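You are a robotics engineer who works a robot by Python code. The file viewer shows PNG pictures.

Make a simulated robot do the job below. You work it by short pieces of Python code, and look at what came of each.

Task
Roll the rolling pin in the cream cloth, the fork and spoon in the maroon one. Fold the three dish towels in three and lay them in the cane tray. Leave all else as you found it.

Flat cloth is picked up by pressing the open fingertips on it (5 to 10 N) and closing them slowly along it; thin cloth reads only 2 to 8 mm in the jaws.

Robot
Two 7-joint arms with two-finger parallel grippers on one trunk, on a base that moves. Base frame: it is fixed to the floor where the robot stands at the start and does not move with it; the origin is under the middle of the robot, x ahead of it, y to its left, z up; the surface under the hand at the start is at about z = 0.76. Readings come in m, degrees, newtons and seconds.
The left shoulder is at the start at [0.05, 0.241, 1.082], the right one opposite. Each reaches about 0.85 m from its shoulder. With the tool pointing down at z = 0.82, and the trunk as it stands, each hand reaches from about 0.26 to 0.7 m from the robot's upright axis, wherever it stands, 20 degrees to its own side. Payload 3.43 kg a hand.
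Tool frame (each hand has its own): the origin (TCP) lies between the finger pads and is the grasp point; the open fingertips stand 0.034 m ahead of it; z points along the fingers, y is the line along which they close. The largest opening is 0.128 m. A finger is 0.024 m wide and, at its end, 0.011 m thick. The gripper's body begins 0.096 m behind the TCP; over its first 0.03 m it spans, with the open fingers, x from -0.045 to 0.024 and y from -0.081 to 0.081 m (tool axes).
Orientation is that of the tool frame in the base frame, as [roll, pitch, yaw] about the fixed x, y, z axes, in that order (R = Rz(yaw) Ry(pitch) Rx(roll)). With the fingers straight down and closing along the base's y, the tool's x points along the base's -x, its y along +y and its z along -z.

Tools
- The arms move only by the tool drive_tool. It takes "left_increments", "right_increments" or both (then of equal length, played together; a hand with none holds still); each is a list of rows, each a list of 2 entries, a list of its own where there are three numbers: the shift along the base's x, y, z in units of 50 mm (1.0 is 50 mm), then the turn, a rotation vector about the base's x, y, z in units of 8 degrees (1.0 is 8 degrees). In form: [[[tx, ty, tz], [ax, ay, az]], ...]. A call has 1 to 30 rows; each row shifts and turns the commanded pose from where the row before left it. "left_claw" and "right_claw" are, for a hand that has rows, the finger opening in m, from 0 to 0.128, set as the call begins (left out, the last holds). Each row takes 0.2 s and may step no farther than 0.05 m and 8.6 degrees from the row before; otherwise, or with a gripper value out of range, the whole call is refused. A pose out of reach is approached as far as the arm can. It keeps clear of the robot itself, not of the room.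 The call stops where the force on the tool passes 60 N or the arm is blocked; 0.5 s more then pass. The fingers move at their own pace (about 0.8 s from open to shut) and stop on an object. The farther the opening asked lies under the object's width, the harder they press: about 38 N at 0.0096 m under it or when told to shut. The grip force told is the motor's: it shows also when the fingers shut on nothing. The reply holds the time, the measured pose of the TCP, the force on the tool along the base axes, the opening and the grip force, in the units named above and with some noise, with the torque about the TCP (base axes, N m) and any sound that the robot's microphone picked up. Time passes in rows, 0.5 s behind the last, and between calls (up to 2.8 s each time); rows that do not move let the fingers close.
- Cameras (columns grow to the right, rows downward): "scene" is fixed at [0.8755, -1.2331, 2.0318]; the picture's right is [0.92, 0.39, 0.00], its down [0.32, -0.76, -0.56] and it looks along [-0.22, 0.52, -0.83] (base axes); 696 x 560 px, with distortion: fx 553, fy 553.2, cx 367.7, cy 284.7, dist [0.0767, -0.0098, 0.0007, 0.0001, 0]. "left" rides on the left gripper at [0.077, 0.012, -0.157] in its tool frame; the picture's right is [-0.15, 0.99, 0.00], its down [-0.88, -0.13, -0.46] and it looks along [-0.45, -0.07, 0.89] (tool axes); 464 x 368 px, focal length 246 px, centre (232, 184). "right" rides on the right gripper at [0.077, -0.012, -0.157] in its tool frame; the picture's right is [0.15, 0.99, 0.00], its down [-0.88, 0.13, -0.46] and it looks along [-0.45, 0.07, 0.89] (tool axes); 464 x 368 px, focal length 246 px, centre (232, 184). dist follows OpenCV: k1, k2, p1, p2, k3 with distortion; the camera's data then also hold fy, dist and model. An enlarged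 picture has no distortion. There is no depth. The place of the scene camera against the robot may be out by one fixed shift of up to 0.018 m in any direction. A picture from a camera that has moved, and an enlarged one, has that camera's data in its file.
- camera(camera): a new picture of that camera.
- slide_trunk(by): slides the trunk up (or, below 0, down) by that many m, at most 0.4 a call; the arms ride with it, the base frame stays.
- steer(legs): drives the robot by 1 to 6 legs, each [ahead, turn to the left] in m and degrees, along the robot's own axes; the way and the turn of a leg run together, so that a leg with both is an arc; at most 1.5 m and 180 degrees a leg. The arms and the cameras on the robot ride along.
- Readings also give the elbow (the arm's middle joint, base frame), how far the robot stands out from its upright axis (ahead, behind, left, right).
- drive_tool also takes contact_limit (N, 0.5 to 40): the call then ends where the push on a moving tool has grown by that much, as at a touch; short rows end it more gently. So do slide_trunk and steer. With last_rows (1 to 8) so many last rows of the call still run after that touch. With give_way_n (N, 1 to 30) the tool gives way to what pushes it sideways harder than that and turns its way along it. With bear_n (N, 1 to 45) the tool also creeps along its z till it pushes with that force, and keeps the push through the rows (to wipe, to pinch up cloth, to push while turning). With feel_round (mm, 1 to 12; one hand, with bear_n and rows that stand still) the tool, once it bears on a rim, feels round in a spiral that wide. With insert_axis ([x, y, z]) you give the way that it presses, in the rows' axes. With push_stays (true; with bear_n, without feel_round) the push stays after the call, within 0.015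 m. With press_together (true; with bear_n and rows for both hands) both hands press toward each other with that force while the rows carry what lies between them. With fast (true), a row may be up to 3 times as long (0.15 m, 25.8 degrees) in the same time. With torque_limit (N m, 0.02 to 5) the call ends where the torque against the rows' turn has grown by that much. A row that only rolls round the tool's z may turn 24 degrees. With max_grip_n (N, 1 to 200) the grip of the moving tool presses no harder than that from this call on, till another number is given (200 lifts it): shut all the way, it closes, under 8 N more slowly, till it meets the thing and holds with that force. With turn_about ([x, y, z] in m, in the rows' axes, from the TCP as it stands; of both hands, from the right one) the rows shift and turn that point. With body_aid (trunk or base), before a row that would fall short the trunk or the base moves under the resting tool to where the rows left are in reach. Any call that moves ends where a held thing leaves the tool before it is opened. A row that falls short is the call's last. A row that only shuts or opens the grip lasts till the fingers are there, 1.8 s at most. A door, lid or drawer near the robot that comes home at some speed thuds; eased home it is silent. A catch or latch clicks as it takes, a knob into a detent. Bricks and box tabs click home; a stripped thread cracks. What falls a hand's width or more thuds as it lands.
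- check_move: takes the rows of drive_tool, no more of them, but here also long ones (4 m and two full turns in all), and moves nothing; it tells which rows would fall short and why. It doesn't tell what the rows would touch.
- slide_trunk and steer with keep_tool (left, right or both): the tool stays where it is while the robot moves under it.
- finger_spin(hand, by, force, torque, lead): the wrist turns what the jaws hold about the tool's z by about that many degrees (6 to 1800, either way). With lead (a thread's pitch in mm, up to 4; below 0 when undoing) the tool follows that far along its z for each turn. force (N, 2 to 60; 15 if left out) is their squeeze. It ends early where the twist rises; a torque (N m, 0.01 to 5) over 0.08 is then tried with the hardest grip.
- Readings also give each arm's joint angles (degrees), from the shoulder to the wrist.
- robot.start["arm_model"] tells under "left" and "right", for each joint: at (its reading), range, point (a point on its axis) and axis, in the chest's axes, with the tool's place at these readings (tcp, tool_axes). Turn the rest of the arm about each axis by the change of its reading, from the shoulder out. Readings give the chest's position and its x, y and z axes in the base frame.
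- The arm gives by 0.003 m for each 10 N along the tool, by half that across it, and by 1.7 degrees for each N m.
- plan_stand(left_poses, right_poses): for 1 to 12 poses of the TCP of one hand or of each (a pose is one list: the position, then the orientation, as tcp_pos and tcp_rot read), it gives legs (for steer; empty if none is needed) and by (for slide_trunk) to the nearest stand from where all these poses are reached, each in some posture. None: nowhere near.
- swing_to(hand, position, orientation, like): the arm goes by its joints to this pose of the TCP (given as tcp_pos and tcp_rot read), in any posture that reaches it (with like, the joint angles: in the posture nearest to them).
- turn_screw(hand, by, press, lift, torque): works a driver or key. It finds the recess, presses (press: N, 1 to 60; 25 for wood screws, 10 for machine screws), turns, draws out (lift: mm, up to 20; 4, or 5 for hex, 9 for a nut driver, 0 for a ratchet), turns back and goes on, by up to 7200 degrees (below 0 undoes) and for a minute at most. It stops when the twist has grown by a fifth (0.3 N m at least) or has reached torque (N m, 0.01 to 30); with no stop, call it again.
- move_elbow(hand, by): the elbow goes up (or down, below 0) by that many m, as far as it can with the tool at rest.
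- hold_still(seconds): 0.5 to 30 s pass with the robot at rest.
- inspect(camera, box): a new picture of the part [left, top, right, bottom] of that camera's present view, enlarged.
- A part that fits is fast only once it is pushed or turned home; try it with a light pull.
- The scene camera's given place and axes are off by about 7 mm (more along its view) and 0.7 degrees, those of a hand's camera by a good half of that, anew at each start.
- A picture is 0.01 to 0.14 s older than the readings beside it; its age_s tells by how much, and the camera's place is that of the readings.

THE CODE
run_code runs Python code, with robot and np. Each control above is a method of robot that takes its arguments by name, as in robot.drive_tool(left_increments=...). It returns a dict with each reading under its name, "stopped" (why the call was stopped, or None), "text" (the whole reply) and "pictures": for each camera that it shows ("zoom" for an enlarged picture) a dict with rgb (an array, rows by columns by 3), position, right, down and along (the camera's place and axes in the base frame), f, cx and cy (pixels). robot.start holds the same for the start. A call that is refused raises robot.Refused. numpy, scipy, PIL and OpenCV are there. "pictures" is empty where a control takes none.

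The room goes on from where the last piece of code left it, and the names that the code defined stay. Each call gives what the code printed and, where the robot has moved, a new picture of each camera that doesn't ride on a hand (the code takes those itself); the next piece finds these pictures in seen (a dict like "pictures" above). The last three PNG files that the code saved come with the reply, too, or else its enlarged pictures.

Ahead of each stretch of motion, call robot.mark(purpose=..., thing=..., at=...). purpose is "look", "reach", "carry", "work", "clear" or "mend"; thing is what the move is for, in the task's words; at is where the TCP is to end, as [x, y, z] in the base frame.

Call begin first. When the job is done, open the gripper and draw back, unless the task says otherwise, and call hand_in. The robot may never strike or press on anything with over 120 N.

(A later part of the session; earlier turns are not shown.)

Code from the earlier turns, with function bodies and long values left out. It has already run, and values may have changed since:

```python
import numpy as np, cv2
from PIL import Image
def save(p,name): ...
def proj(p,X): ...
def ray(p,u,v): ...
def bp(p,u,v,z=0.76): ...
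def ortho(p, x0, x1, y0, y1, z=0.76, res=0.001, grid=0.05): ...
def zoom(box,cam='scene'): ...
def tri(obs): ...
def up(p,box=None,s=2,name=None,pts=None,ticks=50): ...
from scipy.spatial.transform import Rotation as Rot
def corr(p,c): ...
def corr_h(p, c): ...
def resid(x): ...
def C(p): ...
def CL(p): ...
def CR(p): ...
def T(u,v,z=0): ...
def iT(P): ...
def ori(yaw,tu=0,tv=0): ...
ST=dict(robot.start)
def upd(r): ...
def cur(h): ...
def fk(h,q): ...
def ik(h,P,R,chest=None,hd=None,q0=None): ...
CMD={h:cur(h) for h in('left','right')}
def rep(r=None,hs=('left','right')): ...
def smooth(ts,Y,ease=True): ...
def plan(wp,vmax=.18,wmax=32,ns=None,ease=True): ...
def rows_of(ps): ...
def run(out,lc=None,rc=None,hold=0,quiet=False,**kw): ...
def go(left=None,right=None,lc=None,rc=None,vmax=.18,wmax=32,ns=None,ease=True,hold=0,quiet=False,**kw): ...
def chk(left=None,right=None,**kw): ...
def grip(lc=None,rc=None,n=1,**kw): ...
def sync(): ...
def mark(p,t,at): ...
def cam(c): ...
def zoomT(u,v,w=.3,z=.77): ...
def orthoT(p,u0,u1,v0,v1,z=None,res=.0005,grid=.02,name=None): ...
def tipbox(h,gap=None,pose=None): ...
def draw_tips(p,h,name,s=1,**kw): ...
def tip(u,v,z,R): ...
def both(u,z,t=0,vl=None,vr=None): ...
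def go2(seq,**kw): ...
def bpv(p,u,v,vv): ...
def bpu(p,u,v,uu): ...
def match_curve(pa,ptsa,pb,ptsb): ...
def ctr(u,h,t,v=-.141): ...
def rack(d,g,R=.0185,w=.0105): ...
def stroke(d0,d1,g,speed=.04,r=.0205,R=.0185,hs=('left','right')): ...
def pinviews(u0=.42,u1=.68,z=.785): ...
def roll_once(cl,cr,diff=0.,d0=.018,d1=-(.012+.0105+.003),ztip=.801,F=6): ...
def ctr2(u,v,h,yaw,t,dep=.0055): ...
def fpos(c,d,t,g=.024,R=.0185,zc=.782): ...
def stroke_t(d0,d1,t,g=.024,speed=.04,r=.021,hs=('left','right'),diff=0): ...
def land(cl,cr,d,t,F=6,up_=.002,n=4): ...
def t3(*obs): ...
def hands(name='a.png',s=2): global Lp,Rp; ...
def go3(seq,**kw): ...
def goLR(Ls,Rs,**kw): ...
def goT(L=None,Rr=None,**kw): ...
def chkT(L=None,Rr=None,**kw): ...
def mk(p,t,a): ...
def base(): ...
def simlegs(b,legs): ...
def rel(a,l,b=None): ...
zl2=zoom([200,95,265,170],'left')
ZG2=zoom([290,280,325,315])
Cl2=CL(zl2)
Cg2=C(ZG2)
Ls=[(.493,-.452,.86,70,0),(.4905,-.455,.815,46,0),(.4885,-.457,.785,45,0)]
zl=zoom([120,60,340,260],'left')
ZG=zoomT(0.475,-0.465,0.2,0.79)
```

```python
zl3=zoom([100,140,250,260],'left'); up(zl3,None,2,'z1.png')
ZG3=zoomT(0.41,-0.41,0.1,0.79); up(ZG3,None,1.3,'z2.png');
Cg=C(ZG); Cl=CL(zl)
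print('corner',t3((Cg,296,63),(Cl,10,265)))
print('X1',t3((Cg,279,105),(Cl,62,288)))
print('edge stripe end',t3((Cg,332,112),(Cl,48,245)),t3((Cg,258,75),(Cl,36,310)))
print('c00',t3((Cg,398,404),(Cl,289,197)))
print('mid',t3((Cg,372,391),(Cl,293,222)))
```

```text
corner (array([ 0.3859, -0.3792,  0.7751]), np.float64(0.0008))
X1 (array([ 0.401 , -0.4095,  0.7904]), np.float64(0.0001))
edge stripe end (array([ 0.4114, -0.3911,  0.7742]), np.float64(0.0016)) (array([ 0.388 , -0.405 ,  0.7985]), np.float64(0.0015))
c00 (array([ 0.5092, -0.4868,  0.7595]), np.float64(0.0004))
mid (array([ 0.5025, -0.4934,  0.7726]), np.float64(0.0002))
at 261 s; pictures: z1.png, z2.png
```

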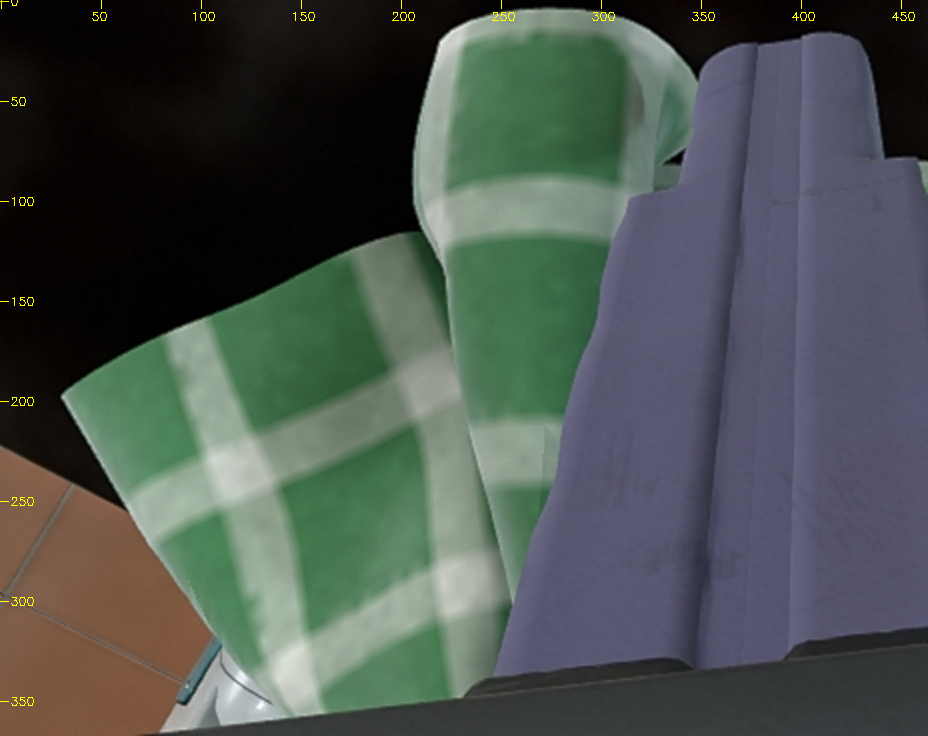

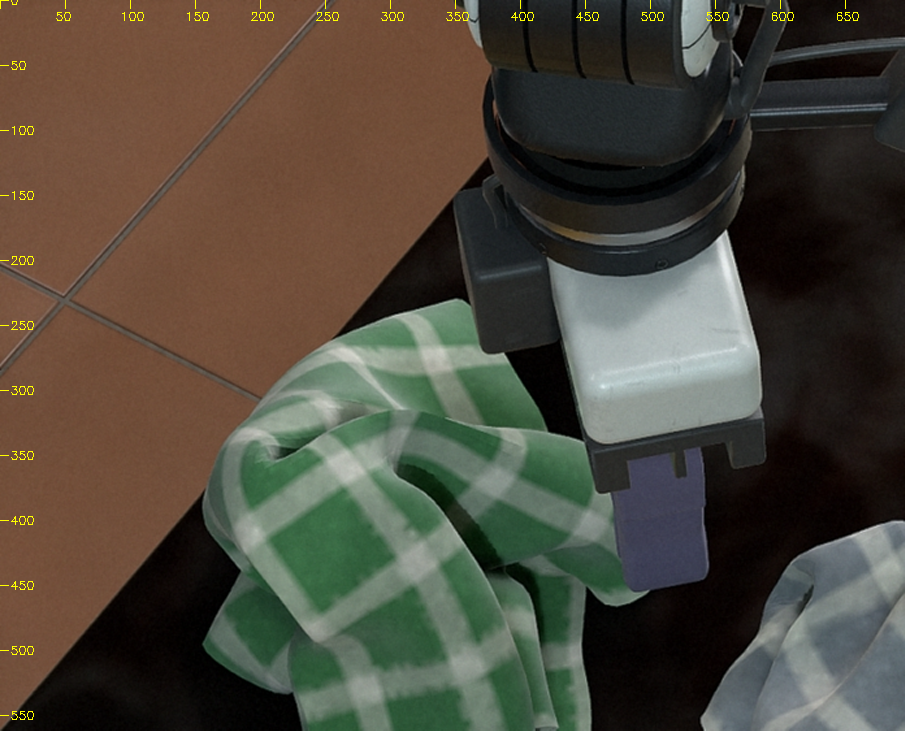

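```python
for q in [(398,404),(394,340),(393,285),(358,407)]: print(q,iT(bp(Cg,*q,.761)).round(4))
for q in [(289,197),(268,196),(190,197),(289,218)]: print(q,iT(bp(Cl,*q,.761)).round(4))
print('lobe end',t3((Cg,425,297),(Cl,200,172)))
for q in [(372,391),(362,340),(355,298),(335,275)]: print('mid',q,iT(bp(Cg,*q,.773)).round(4),iT(bp(Cg,*q,.785)).round(4))
for q in [(357,408),(350,350),(325,280)]: print('top',q,iT(bp(Cg,*q,.785)).round(4),iT(bp(Cg,*q,.81)).round(4))
```

```text
(398, 404) [ 0.5093 -0.4875  0.761 ]
(394, 340) [ 0.4912 -0.4637  0.761 ]
(393, 285) [ 0.4761 -0.4423  0.761 ]
(358, 407) [ 0.4969 -0.4967  0.761 ]
(289, 197) [ 0.51   -0.4861  0.761 ]
(268, 196) [ 0.5033 -0.4761  0.761 ]
(190, 197) [ 0.4764 -0.4408  0.761 ]
(289, 218) [ 0.4997 -0.4946  0.761 ]
lobe end (array([ 0.4892, -0.4379,  0.7559]), np.float64(0.0012))
mid (372, 391) [ 0.5025 -0.4936  0.773 ] [ 0.5076 -0.4995  0.785 ]
mid (362, 340) [ 0.4858 -0.4763  0.773 ] [ 0.4911 -0.4822  0.785 ]
mid (355, 298) [ 0.4722 -0.4615  0.773 ] [ 0.4776 -0.4676  0.785 ]
mid (335, 275) [ 0.4593 -0.4566  0.773 ] [ 0.4648 -0.4627  0.785 ]
top (357, 408) [ 0.5071 -0.5088  0.785 ] [ 0.5178 -0.5207  0.81  ]
top (350, 350) [ 0.4898 -0.4884  0.785 ] [ 0.5008 -0.5008  0.81  ]
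top (325, 280) [ 0.4629 -0.4667  0.785 ] [ 0.4745 -0.4795  0.81  ]
at 261 s; pictures: none, as the robot has not moved
```

```python
def ep(c,ang,al,inw,side=1):
    e=np.array([np.cos(np.radians(ang)),np.sin(np.radians(ang))]); n=side*np.array([-e[1],e[0]]); return tuple(np.array(c)+al*e+inw*n)
c=(.5096,-.4868); yw=36.5
mk('mend','green dish towel',(*ep(c,126.5,.032,.005),.762,yw,0))
goT([(*ep(c,126.5,.022,-.008),.785,yw+2,0),(*ep(c,126.5,.021,-.005),.7655,yw,0)],None,lc=.02,ns=[2,2],quiet=True)
goT([(*ep(c,126.5,.033,.006),.7648,yw,0)],None,lc=.04,ns=[3],quiet=True)
grip(lc=.04,n=3,bear_n=9)
zl=zoom([140,80,320,240],'left'); up(zl,None,2,'z1.png');
```

```text
left uvz [ 0.4858 -0.4643  0.7955] x [0.8 0.6 0. ] z [-0.01  0.01 -1.  ] F [ 0.8  1.  10.2] gap 0.04 gf 0.0 q [82.3, 49.2, -90.9, 122.3, 82.4, -87.5, -69.5]
t 263.8 ["left joints allow a turn about the tool's z of: [100.0, -240.0]"]
at 264 s; pictures: scene, z1.png
```

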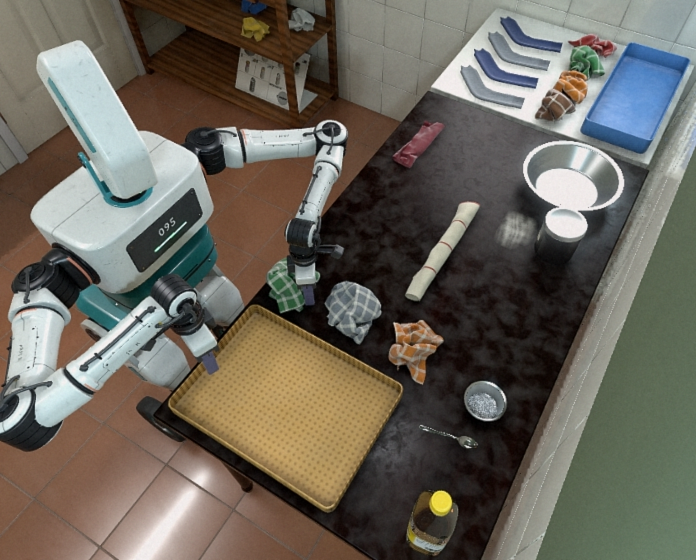

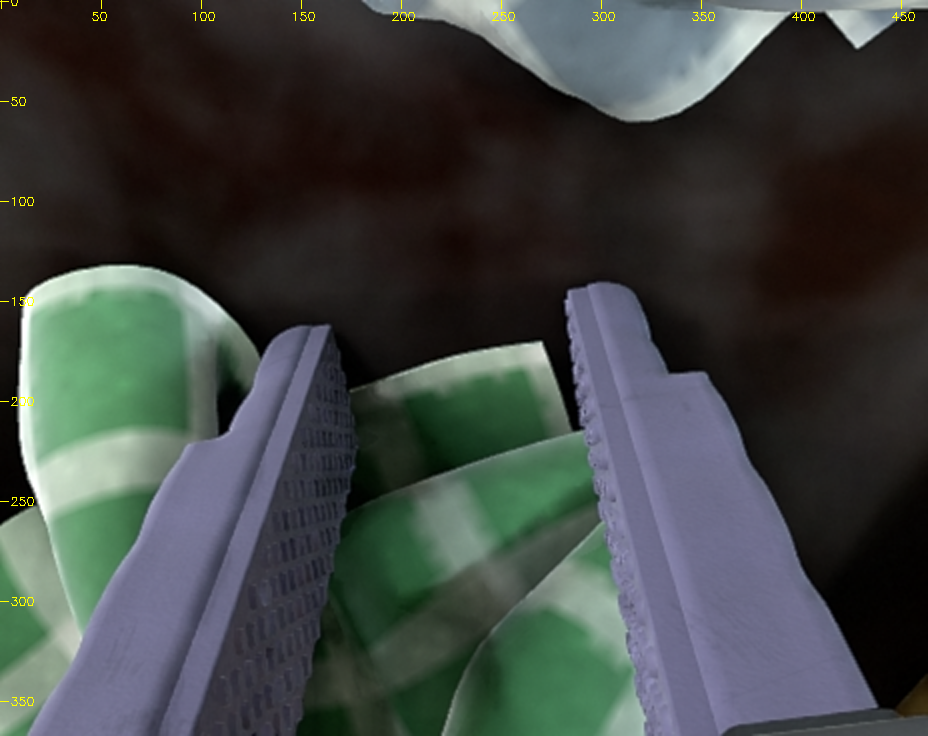

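```python
P,_=CMD['left']; Rn=ori(36.5,-1.0,1.37); tp=iT(P+CMD['left'][1].as_matrix()[:,2]*.034)
out={'left':[CMD['left']]+[(tip(tp[0],tp[1],tp[2],Rn),Rn)]*3}
run(out,.04,None,bear_n=8,quiet=True)
grip(lc=0,n=6,bear_n=8)
mk('carry','green dish towel',(.51,-.45,.80,36.5,0))
goT([(.493,-.459,.772,36.5,0),(.51,-.45,.80,36.5,0)],None,lc=0,ns=[2,2])
zl=zoom([120,60,340,260],'left'); up(zl,None,2,'z1.png')
ZG=zoomT(0.46,-0.465,0.2,0.79); up(ZG,None,1.3,'z2.png');
```

```text
left uvz [ 0.4863 -0.4645  0.7955] x [ 0.8   0.59 -0.  ] z [-0.02  0.02 -1.  ] F [-0.9  2.   8. ] gap 0.0029 gf 4.8 q [82.5, 48.1, -91.0, 121.2, 83.1, -88.6, -69.7]
t 270.8 ["left joints allow a turn about the tool's z of: [100.0, -240.0]"]
left uvz [ 0.5098 -0.4502  0.8304] x [0.8  0.59 0.  ] z [-0.  0. -1.] F [-0.6  0.6 -1.6] gap 0.0022 gf 37.9 q [85.8, 50.3, -87.5, 118.5, 87.4, -90.9, -75.0]
t 272.2 ["left joints allow a turn about the tool's z of: [90.0, -240.0]"]
at 272 s; pictures: scene, z1.png, z2.png
```

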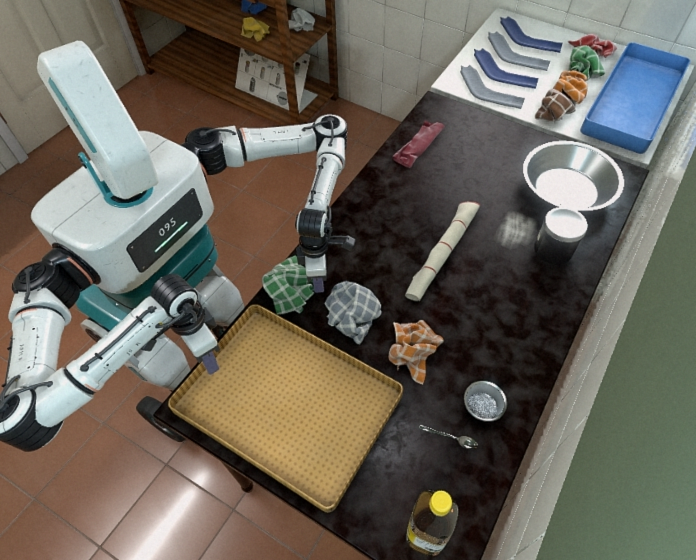

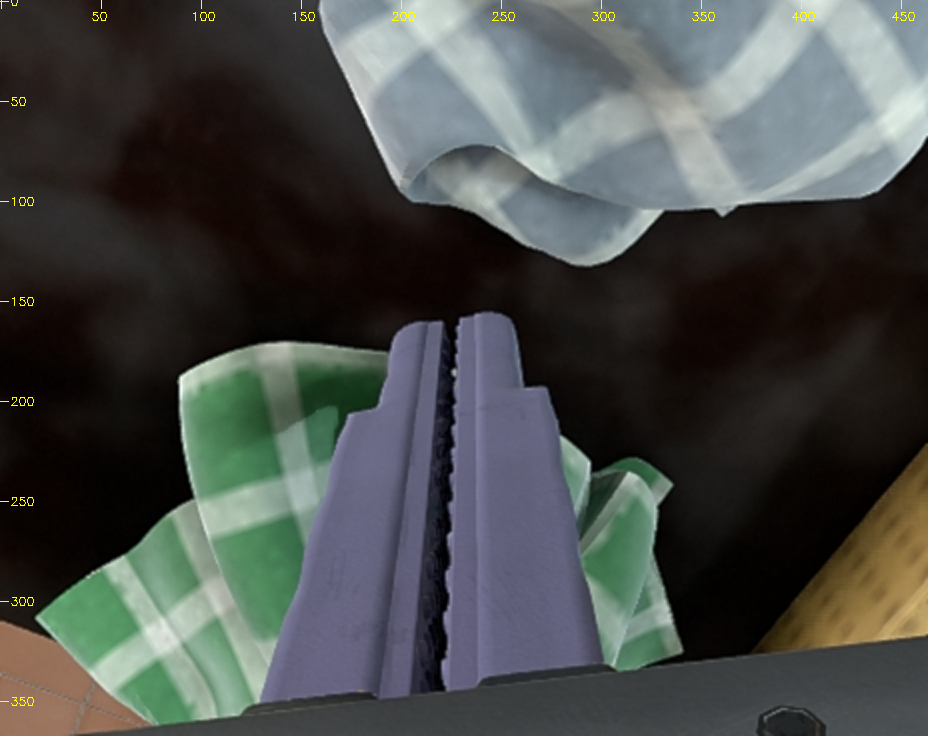

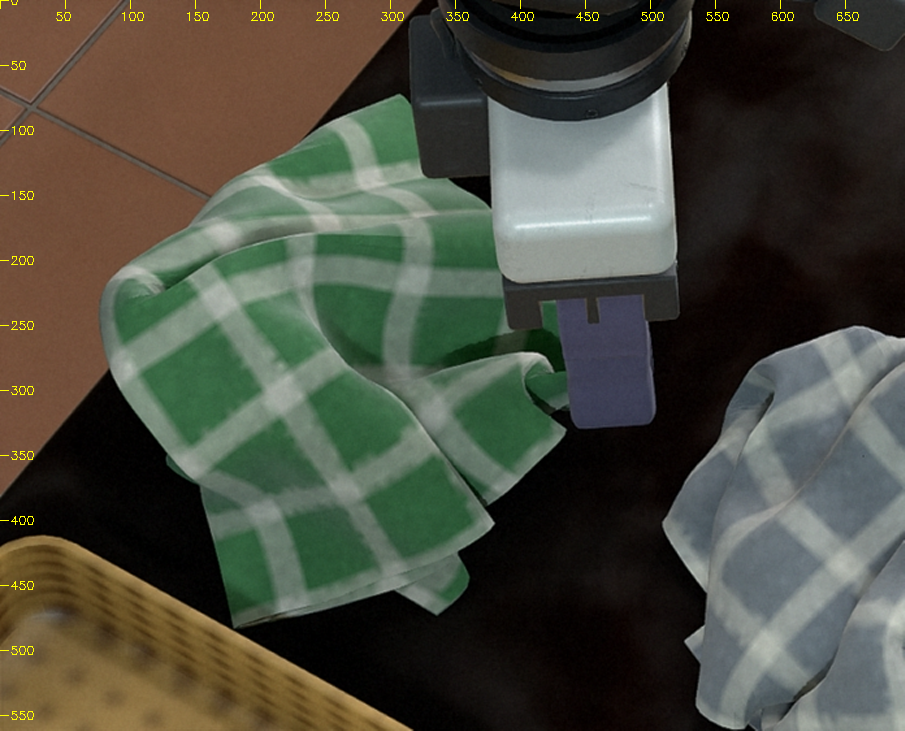

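```python
def oaz(az,tilt,roll=0): return Rot.from_euler('z',az,degrees=True)*ori(roll,tilt,0)
def W(u,v,z,R): return (tip(u,v,z,R),R)
Lw=[W(.505,-.46,.92,oaz(20,15,10)),W(.51,-.51,1.08,oaz(-10,45,10)),W(.55,-.62,1.20,oaz(-40,75,0))]
Rw=[W(.47,-.82,.94,oaz(65,15,182)),W(.47,-.81,.95,oaz(60,40,180)),W(.47,-.79,.96,oaz(58,62,180))]
chk(left=Lw,right=Rw,vmax=.22,wmax=40)
print(ik('left',*Lw[-1]),ik('right',*Rw[-1]))
```

```text
17 rows: right hand would fall short: row 17 (row 17: joint 4 at its end (1 is at the shoulder); short by 0.003 m and 1.0 degrees; the last pose is in reach with the trunk moved by -0.1 m; with body_aid the robot looks for a place from which the rows are in reach)
(array([ 110.,   52.,  -62.,  135.,   71.,  -64., -120.]), np.float64(0.0), np.float64(0.0)) (array([ 72.,  99., -71., 141., 126., -32., -37.]), np.float64(20.1), np.float64(3.0))
at 272 s; pictures: scene
```

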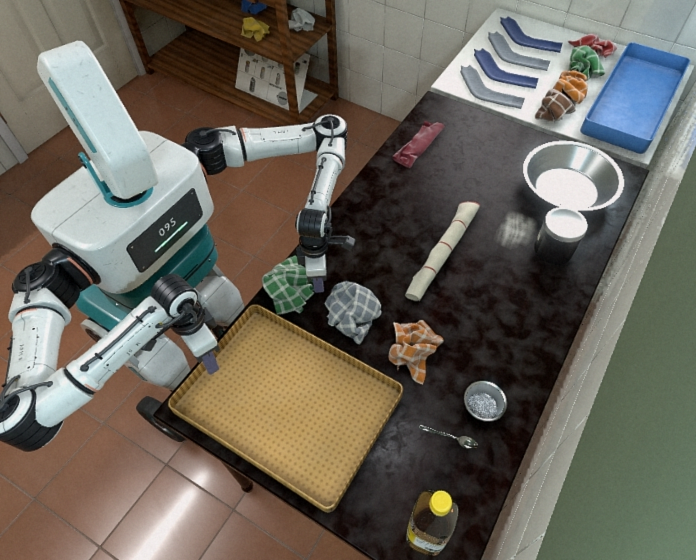

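```python
Lw=[W(.505,-.46,.92,oaz(20,15,10)),W(.525,-.51,1.08,oaz(-10,45,10)),W(.61,-.62,1.20,oaz(-35,75,0))]
Rw=[W(.485,-.82,.94,oaz(65,15,182)),W(.51,-.81,.95,oaz(60,40,180)),W(.535,-.79,.96,oaz(62,62,180))]
chk(left=Lw,right=Rw,vmax=.22,wmax=40)
mark('carry','green dish towel',Lw[-1][0])
go(left=Lw,right=Rw,lc=0,rc=.05,vmax=.22,wmax=40,hold=4)
Rp=cam('right'); up(Rp,None,2,'z1.png')
ZG=zoomT(0.61,-0.62,0.42,1.0); up(ZG,None,1.4,'z2.png');
```

```text
17 rows: every row is in reach
left uvz [ 0.5835 -0.6012  1.2051] x [ 0.21 -0.15  0.97] z [ 0.79 -0.55 -0.26] F [1.2 0.1 1.1] gap 0.0022 gf 37.9 q [107.2, 46.5, -65.6, 128.1, 62.0, -65.1, -120.8]
right uvz [ 0.5216 -0.8166  0.9758] x [-0.22 -0.41 -0.88] z [ 0.42  0.78 -0.47] F [-0.6  0.6 -0.6] gap 0.0497 gf 0.1 q [76.8, 87.6, -74.8, 132.2, 119.3, -34.4, -32.4]
t 276.6 ["left joints allow a turn about the tool's z of: [60.0, -340.0]", "right joints allow a turn about the tool's z of: [200.0, -140.0]"]
at 277 s; pictures: scene, z1.png, z2.png
```

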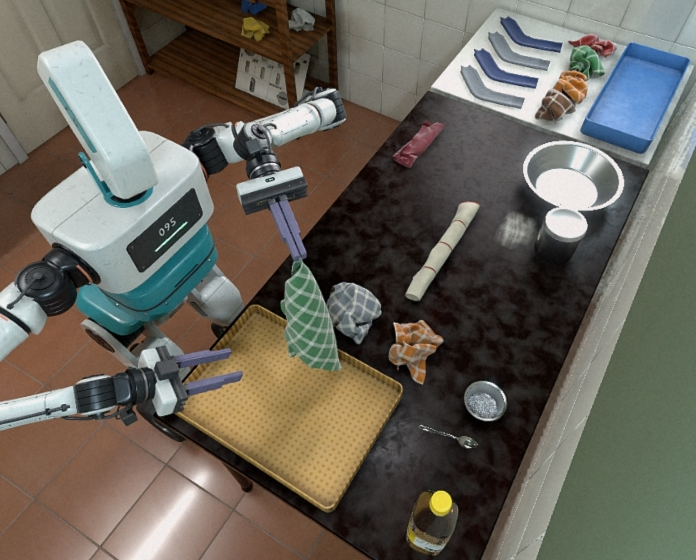

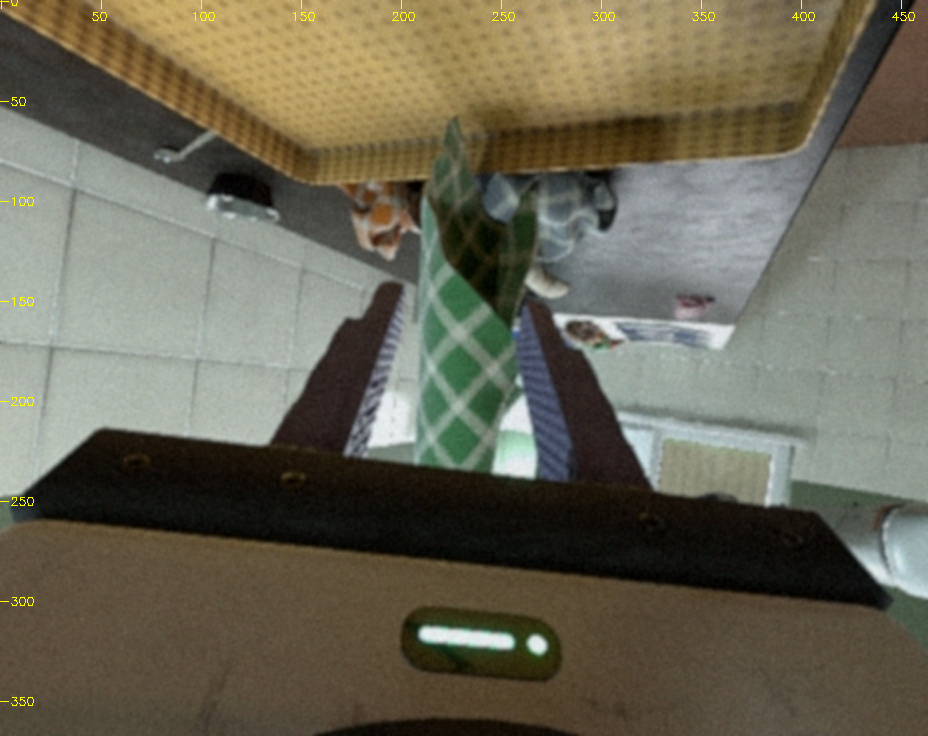

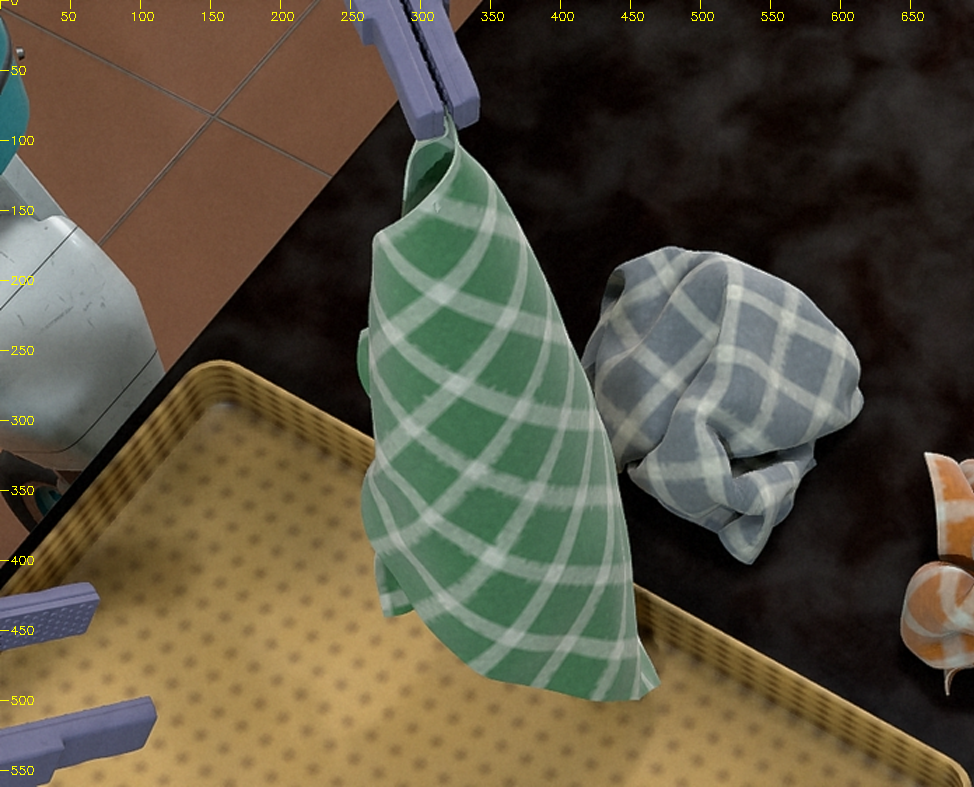

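```python
zr=zoom([150,50,330,240],'right'); Image.fromarray(up(zr,None,2.3,ticks=50)).save('z1.png')
Lp=cam('left'); up(Lp,None,2,'z3.png')
ZG=zoomT(0.61,-0.61,0.27,0.99); up(ZG,None,1.5,'z2.png');
```

```text
at 281 s; pictures: z1.png, z3.png, z2.png
```

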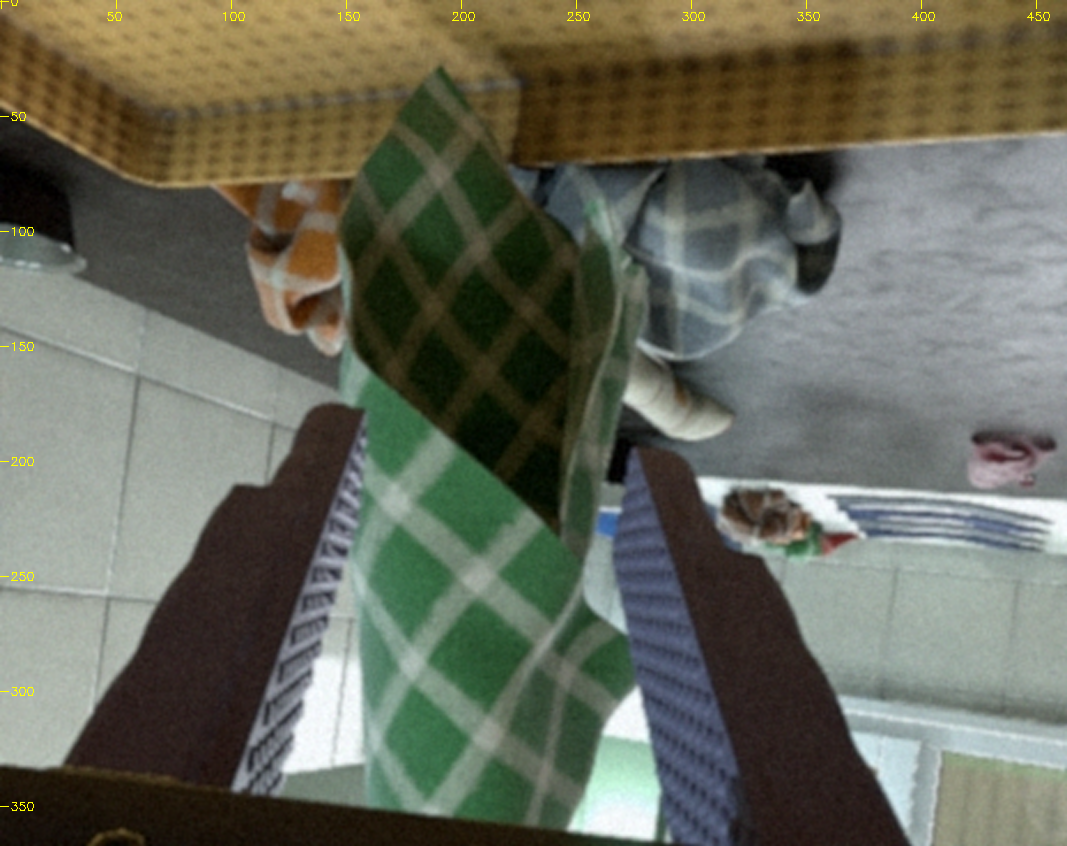

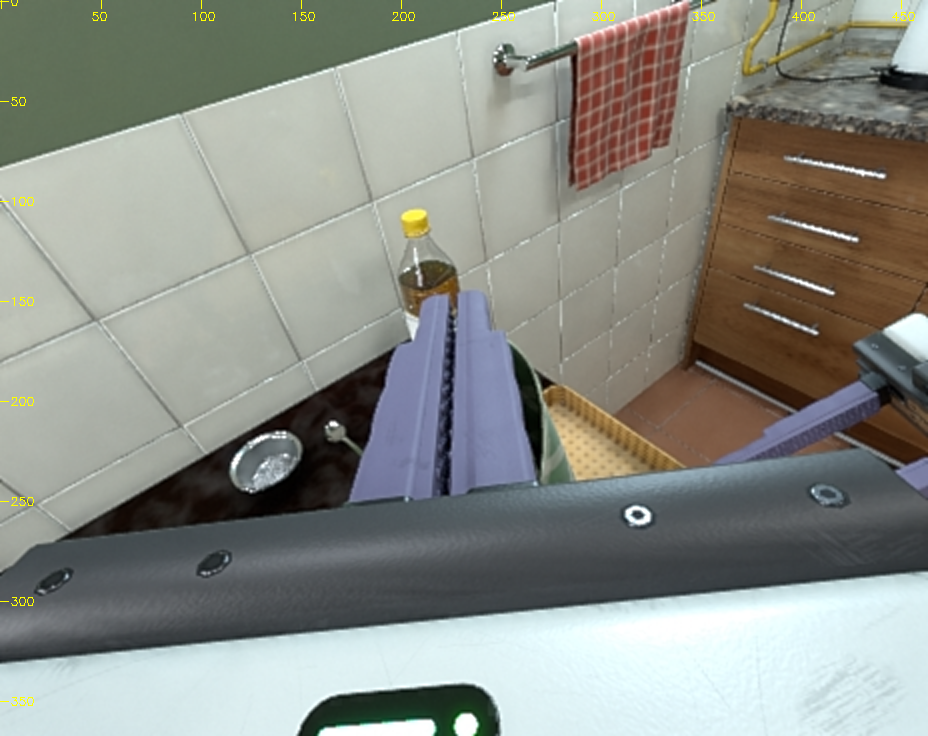

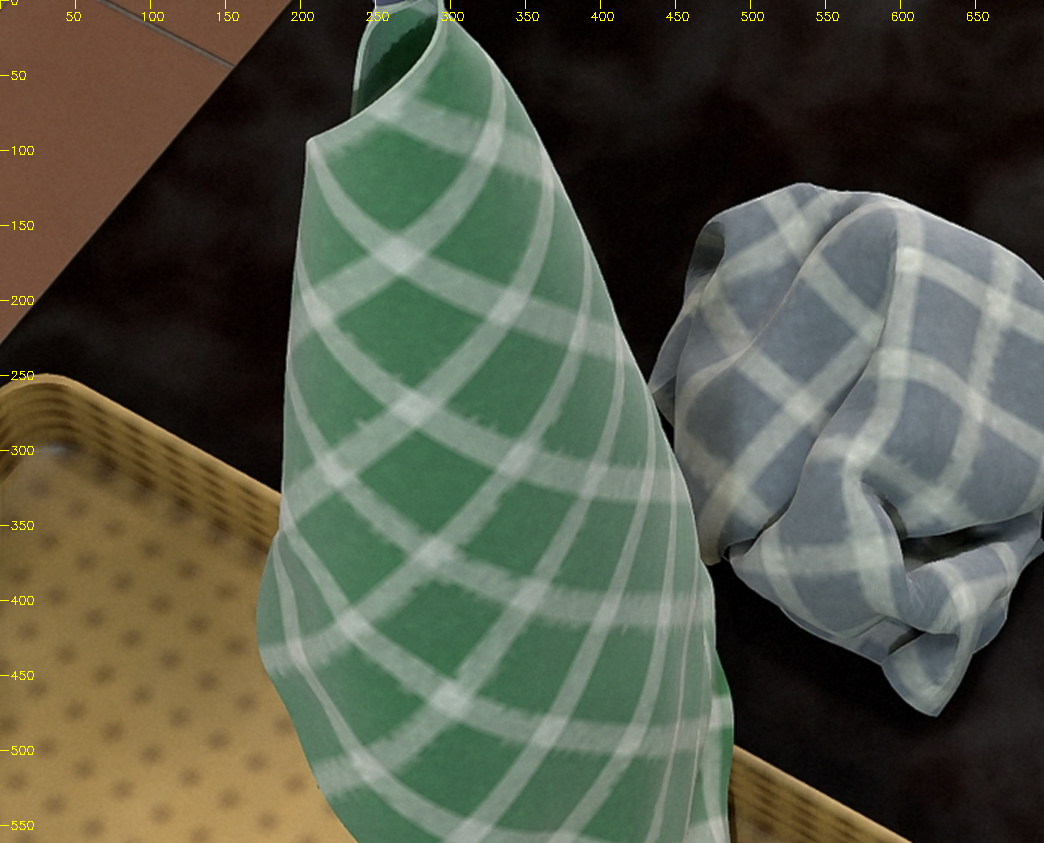

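```python
zr=zoom([150,50,330,240],'right'); Image.fromarray(up(zr,None,2.3,ticks=50)).save('z1.png')
S=cam('scene')
ZG=zoomT(0.61,-0.61,0.34,1.02); up(ZG,None,1.5,'z2.png'); print(ST['time_s'])
```

```text
276.6
at 281 s; pictures: z1.png, z2.png
```

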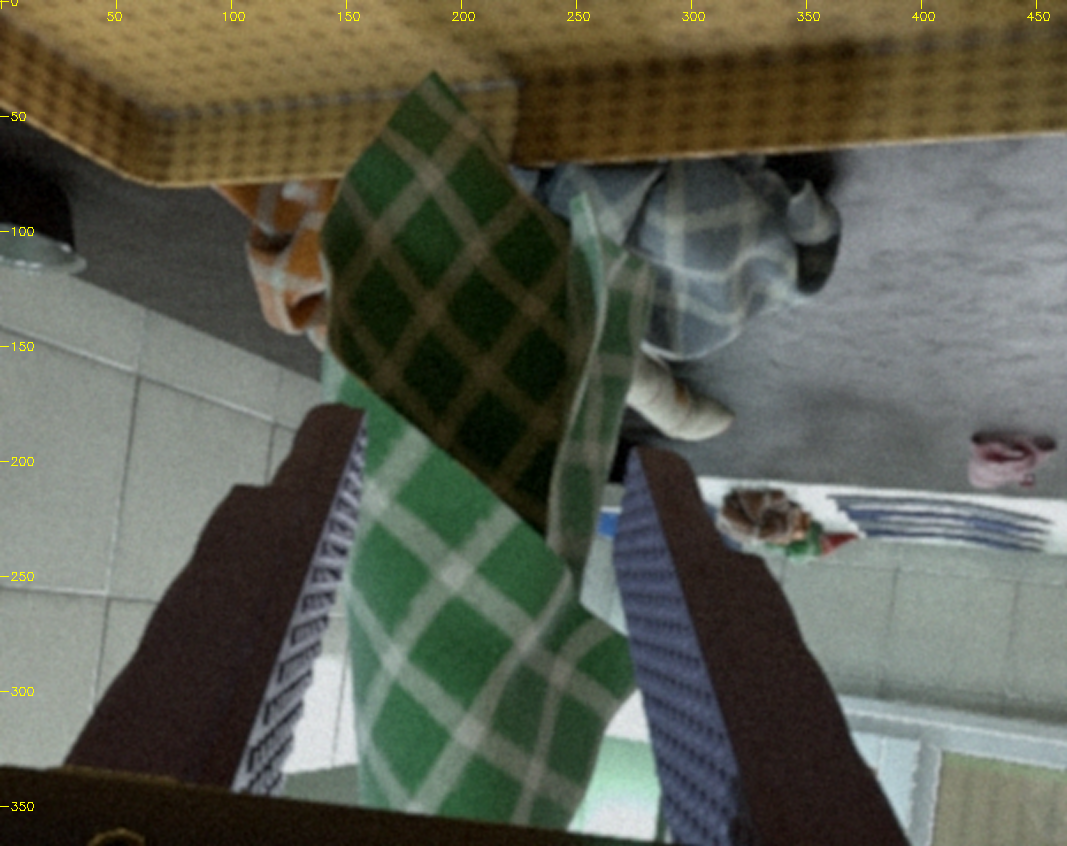

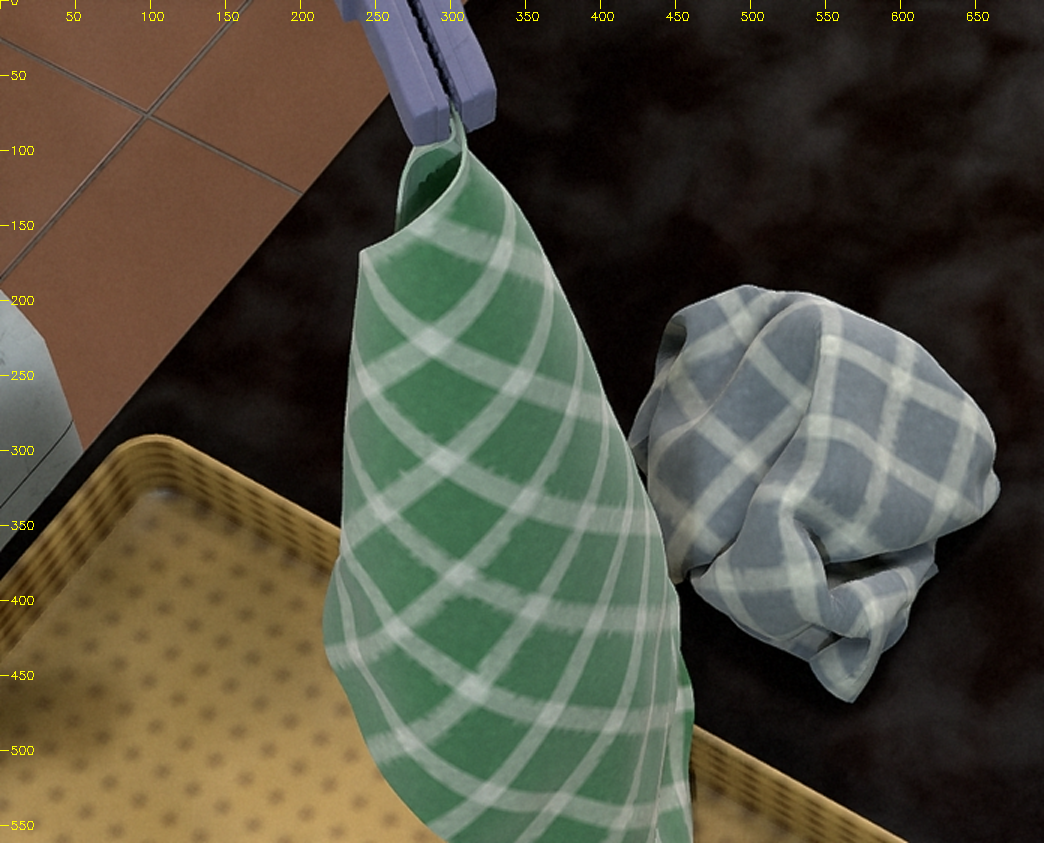

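```python
Cr=CR(zr); Cg=C(ZG)
def onaxis(c,q,uv):
    o_=np.array(c['position']); d=ray(c,*q); A=T(uv[0],uv[1],0)
    t=((A-o_)[:2]@d[:2])/(d[:2]@d[:2]); return iT(o_+d*t).round(3)
for q in [(188,31),(252,84),(283,287),(250,260)]: print(q,onaxis(Cr,q,(.605,-.615)))
print(t3((Cr,217,220),(Cg,222,440)),t3((Cr,200,248),(Cg,265,420)))
for az,tl,p in [(35,60,(.62,-.56,1.17)),(40,55,(.62,-.54,1.17)),(45,65,(.62,-.52,1.17)),(30,70,(.64,-.56,1.17))]:
    print(az,tl,ik('left',*W(*p,oaz(az,tl))))
    chk(left=[W(*p,oaz(az,tl))],wmax=40)
```

```text
(188, 31) [ 0.648 -0.641  0.794]
(252, 84) [ 0.597 -0.612  0.828]
(283, 287) [ 0.553 -0.6    0.992]
(250, 260) [ 0.582 -0.606  0.974]
(array([ 0.58  , -0.6851,  0.9518]), np.float64(0.0001)) (array([ 0.598 , -0.6715,  0.9705]), np.float64(0.0015))
35 60 (array([ 138.,    5.,  -98.,   92.,   82., -112.,  -72.]), np.float64(0.0), np.float64(0.0))
12 rows: every row is in reach
40 55 (array([ 139.,    6., -100.,   88.,   87., -112.,  -73.]), np.float64(0.0), np.float64(0.0))
13 rows: every row is in reach
45 65 (array([ 143.,    3., -108.,   92.,   86., -112.,  -66.]), np.float64(0.0), np.float64(0.0))
14 rows: every row is in reach
30 70 (array([ 134.,    7.,  -99.,  100.,   69., -112.,  -71.]), np.float64(0.0), np.float64(0.0))
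11 rows: every row is in reach
at 281 s; pictures: scene
```

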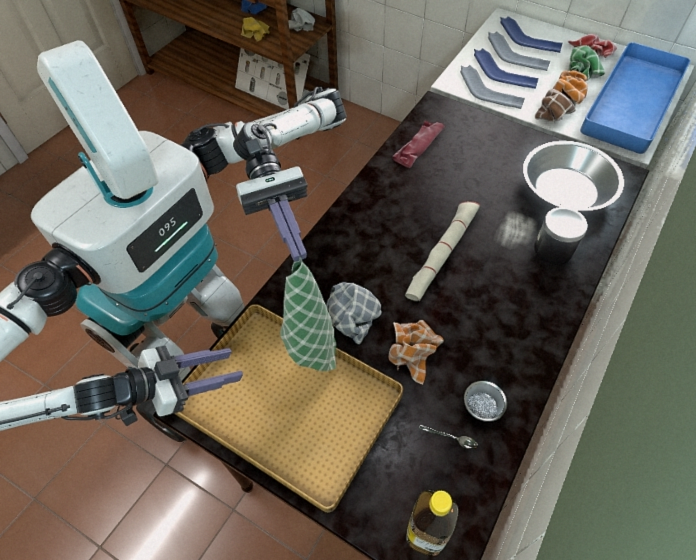

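```python
Lw=[W(.69,-.585,1.205,oaz(38,68))]
Rw=[W(.575,-.765,1.0,oaz(58,75,180))]
chk(left=Lw,right=Rw,wmax=30)
mark('reach','green dish towel',Rw[-1][0])
go(left=Lw,right=Rw,wmax=30,hold=3)
```

```text
13 rows: every row is in reach
left uvz [ 0.6648 -0.6051  1.2138] x [0.29 0.23 0.93] z [ 0.73  0.57 -0.37] F [0.9 0.8 1.5] gap 0.0022 gf 38.4 q [134.0, -6.0, -102.9, 71.8, 70.1, -109.1, -81.7]
right uvz [ 0.5575 -0.7923  1.0097] x [-0.14 -0.22 -0.97] z [ 0.51  0.82 -0.26] F [-1.3  0.1 -0.3] gap 0.0497 gf 0.0 q [74.1, 83.0, -74.9, 130.7, 122.1, -19.3, -35.3]
t 284.7 ["left joints allow a turn about the tool's z of: [90.0, -250.0]", "right joints allow a turn about the tool's z of: [240.0, -140.0]"]
at 285 s; pictures: scene
```

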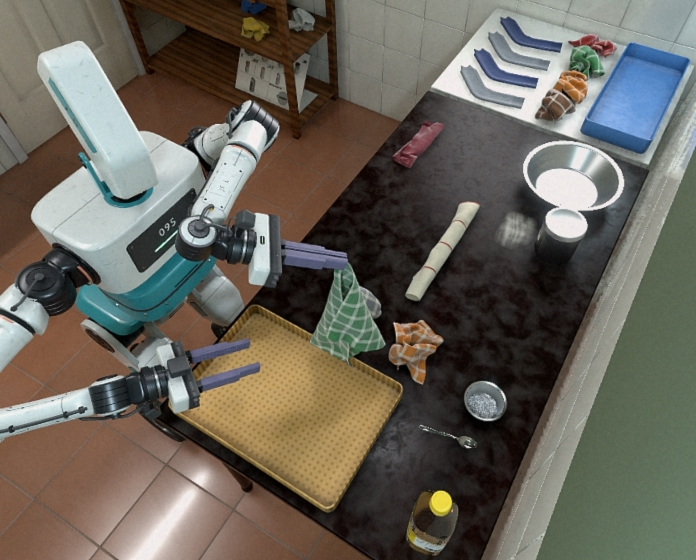

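```python
zr=zoom([150,70,330,240],'right'); Image.fromarray(up(zr,None,2.3,ticks=50)).save('z1.png')
S=cam('scene')
ZG=zoomT(0.67,-0.61,0.34,1.02); up(ZG,None,1.5,'z2.png');
```

```text
at 286 s; pictures: z1.png, z2.png
```

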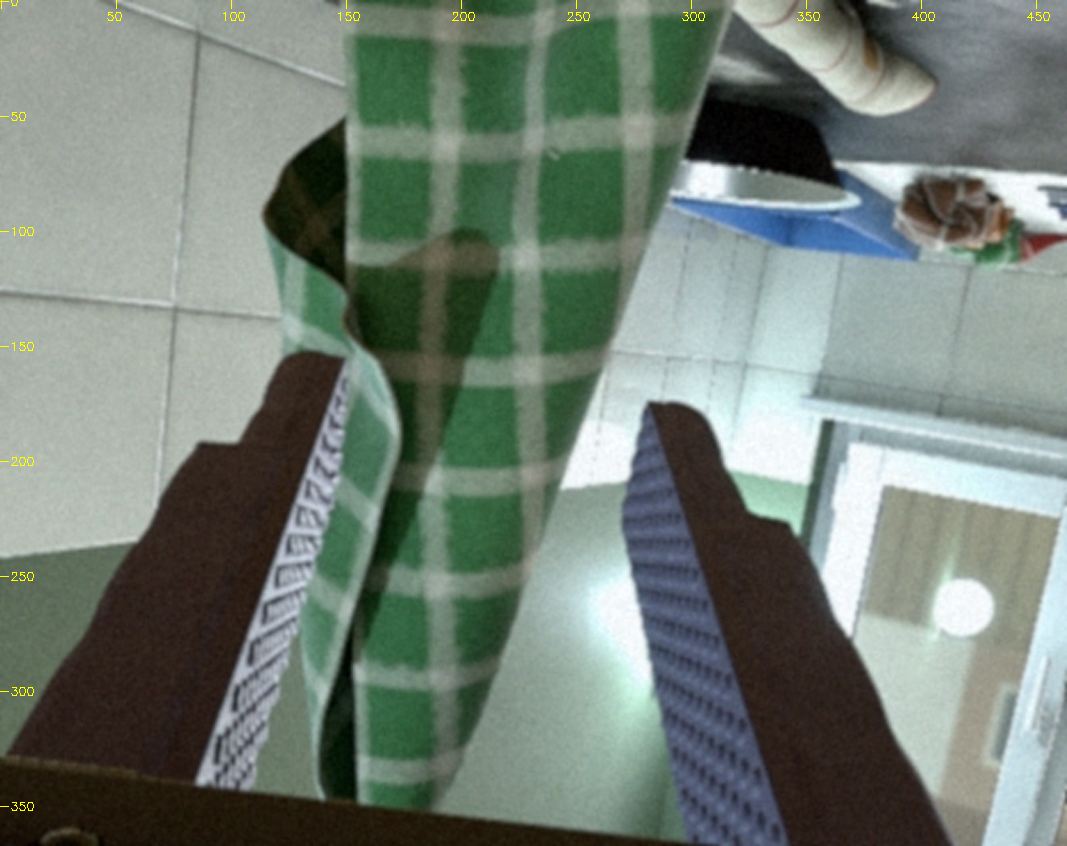

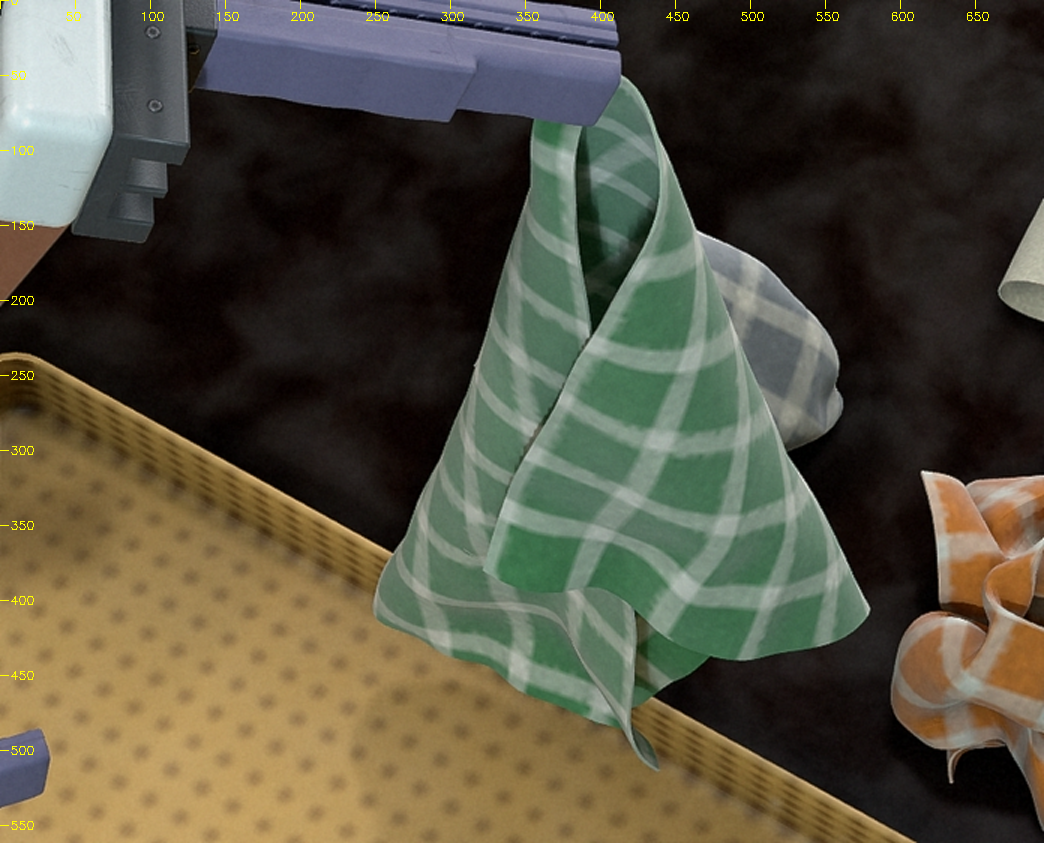

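```python
Cr=CR(zr); Cg=C(ZG)
print('corner',t3((Cr,173,187),(Cg,322,379)))
print('top edge'); match_curve(Cg,[(334,338),(350,300),(372,260),(390,228)],Cr,[(173,187),(168,215),(160,245),(151,275),(143,305),(138,330)])
print('low edge'); match_curve(Cg,[(345,391),(380,394),(410,394),(445,425),(490,440)],Cr,[(173,187),(168,168),(158,152),(150,138),(150,128),(135,113),(120,100),(114,92),(124,70),(148,52)])
zr2=zoom([195,120,245,210],'right'); up(zr2,None,2,'z1.png');
```

```text
corner (array([ 0.6751, -0.6518,  1.0114]), np.float64(0.0098))
top edge
(334, 338) [ 0.6765 -0.6371  1.0164] 0.0021
(350, 300) [ 0.6818 -0.6278  1.0396] 0.0
(372, 260) [ 0.6918 -0.6218  1.0758] 0.0
(390, 228) [ 0.6997 -0.6171  1.1035] 0.0
low edge
(345, 391) [ 0.6893 -0.6476  0.988 ] 0.0
(380, 394) [ 0.7019 -0.6361  0.9791] 0.0
(410, 394) [ 0.7136 -0.6271  0.976 ] 0.0
(445, 425) [ 0.7341 -0.6275  0.9645] 0.0
(490, 440) [ 0.75   -0.611   0.9398] 0.001
at 286 s; pictures: z1.png
```

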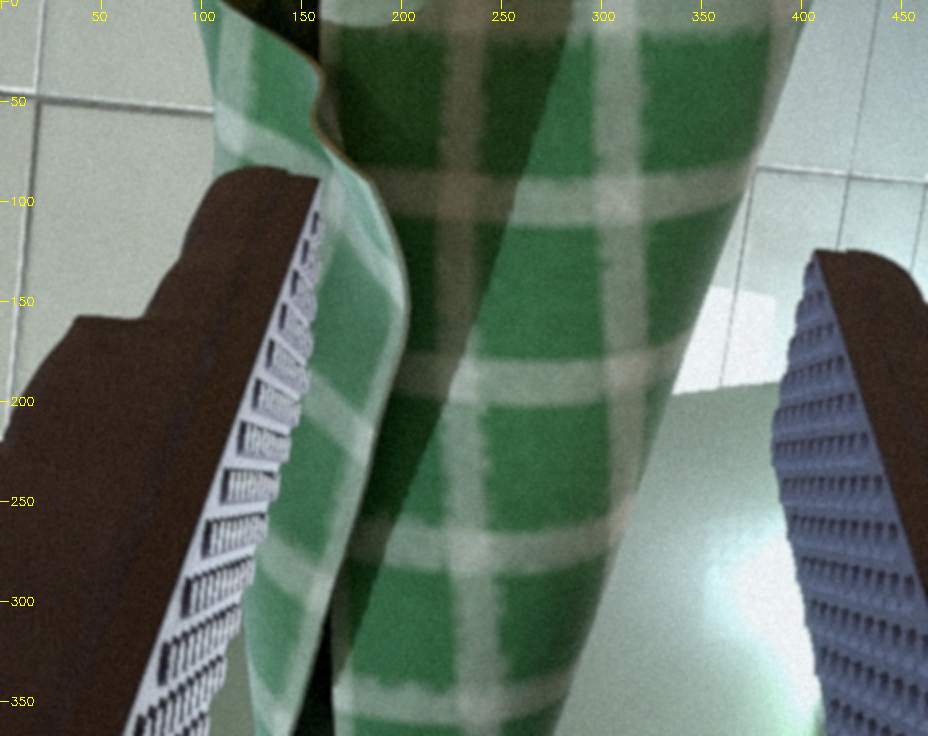

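```python
Cr2=CR(zr2)
print('corner',t3((Cr2,186,92),(Cg,322,379)))
print('s1',t3((Cr2,200,148),(Cg,334,338)))
print('s2',t3((Cr2,184,222),(Cg,354,294)))
print('x',t3((Cr2,168,100),(Cg,400,357)))
print('low',t3((Cr2,158,62),(Cg,381,394)),t3((Cr2,162,36),(Cg,421,399)))
match_curve(Cg,[(322,379),(345,391),(380,394),(410,394)],Cr2,[(200,148),(196,115),(186,92),(172,80),(158,62),(161,38),(150,25),(110,0)])
print('other layer edge',t3((Cr,150,60),(Cg,400,400)))
```

```text
corner (array([ 0.6773, -0.6503,  0.9965]), np.float64(0.0019))
s1 (array([ 0.677 , -0.6374,  1.0164]), np.float64(0.0017))
s2 (array([ 0.6845, -0.6278,  1.0474]), np.float64(0.0001))
x (array([ 0.7047, -0.6226,  1.0023]), np.float64(0.0022))
low (array([ 0.7021, -0.6372,  0.9876]), np.float64(0.0034)) (array([ 0.7149, -0.6227,  0.977 ]), np.float64(0.0059))
(322, 379) [ 0.6786 -0.6511  0.9954] 0.0
(345, 391) [ 0.6897 -0.6481  0.9892] 0.0
(380, 394) [ 0.7017 -0.6358  0.9785] 0.0
(410, 394) [ 0.7134 -0.6268  0.9756] 0.0
other layer edge (array([ 0.7067, -0.6226,  0.9381]), np.float64(0.009))
at 286 s; pictures: none, as the robot has not moved
```

```python
Rg=oaz(52,84,180); d=iT(Rg.as_matrix()[:,2]); gp=np.array([.6945,-.634,1.001])
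Rw=[W(*(gp-.075*d),oaz(53,82,180)),W(*(gp-.034*d),Rg)]
chk(right=Rw)
mark('reach','green dish towel',W(*gp,Rg)[0])
go(right=Rw,rc=.038,vmax=.14,quiet=True)
zr=zoom([170,90,300,210],'right'); Image.fromarray(up(zr,None,1.6,ticks=50)).save('z1.png')
ZG=zoomT(0.68,-0.64,0.15,1.0); up(ZG,None,1.2,'z2.png');
```

```text
4 rows: every row is in reach
at 287 s; pictures: scene, z1.png, z2.png
```

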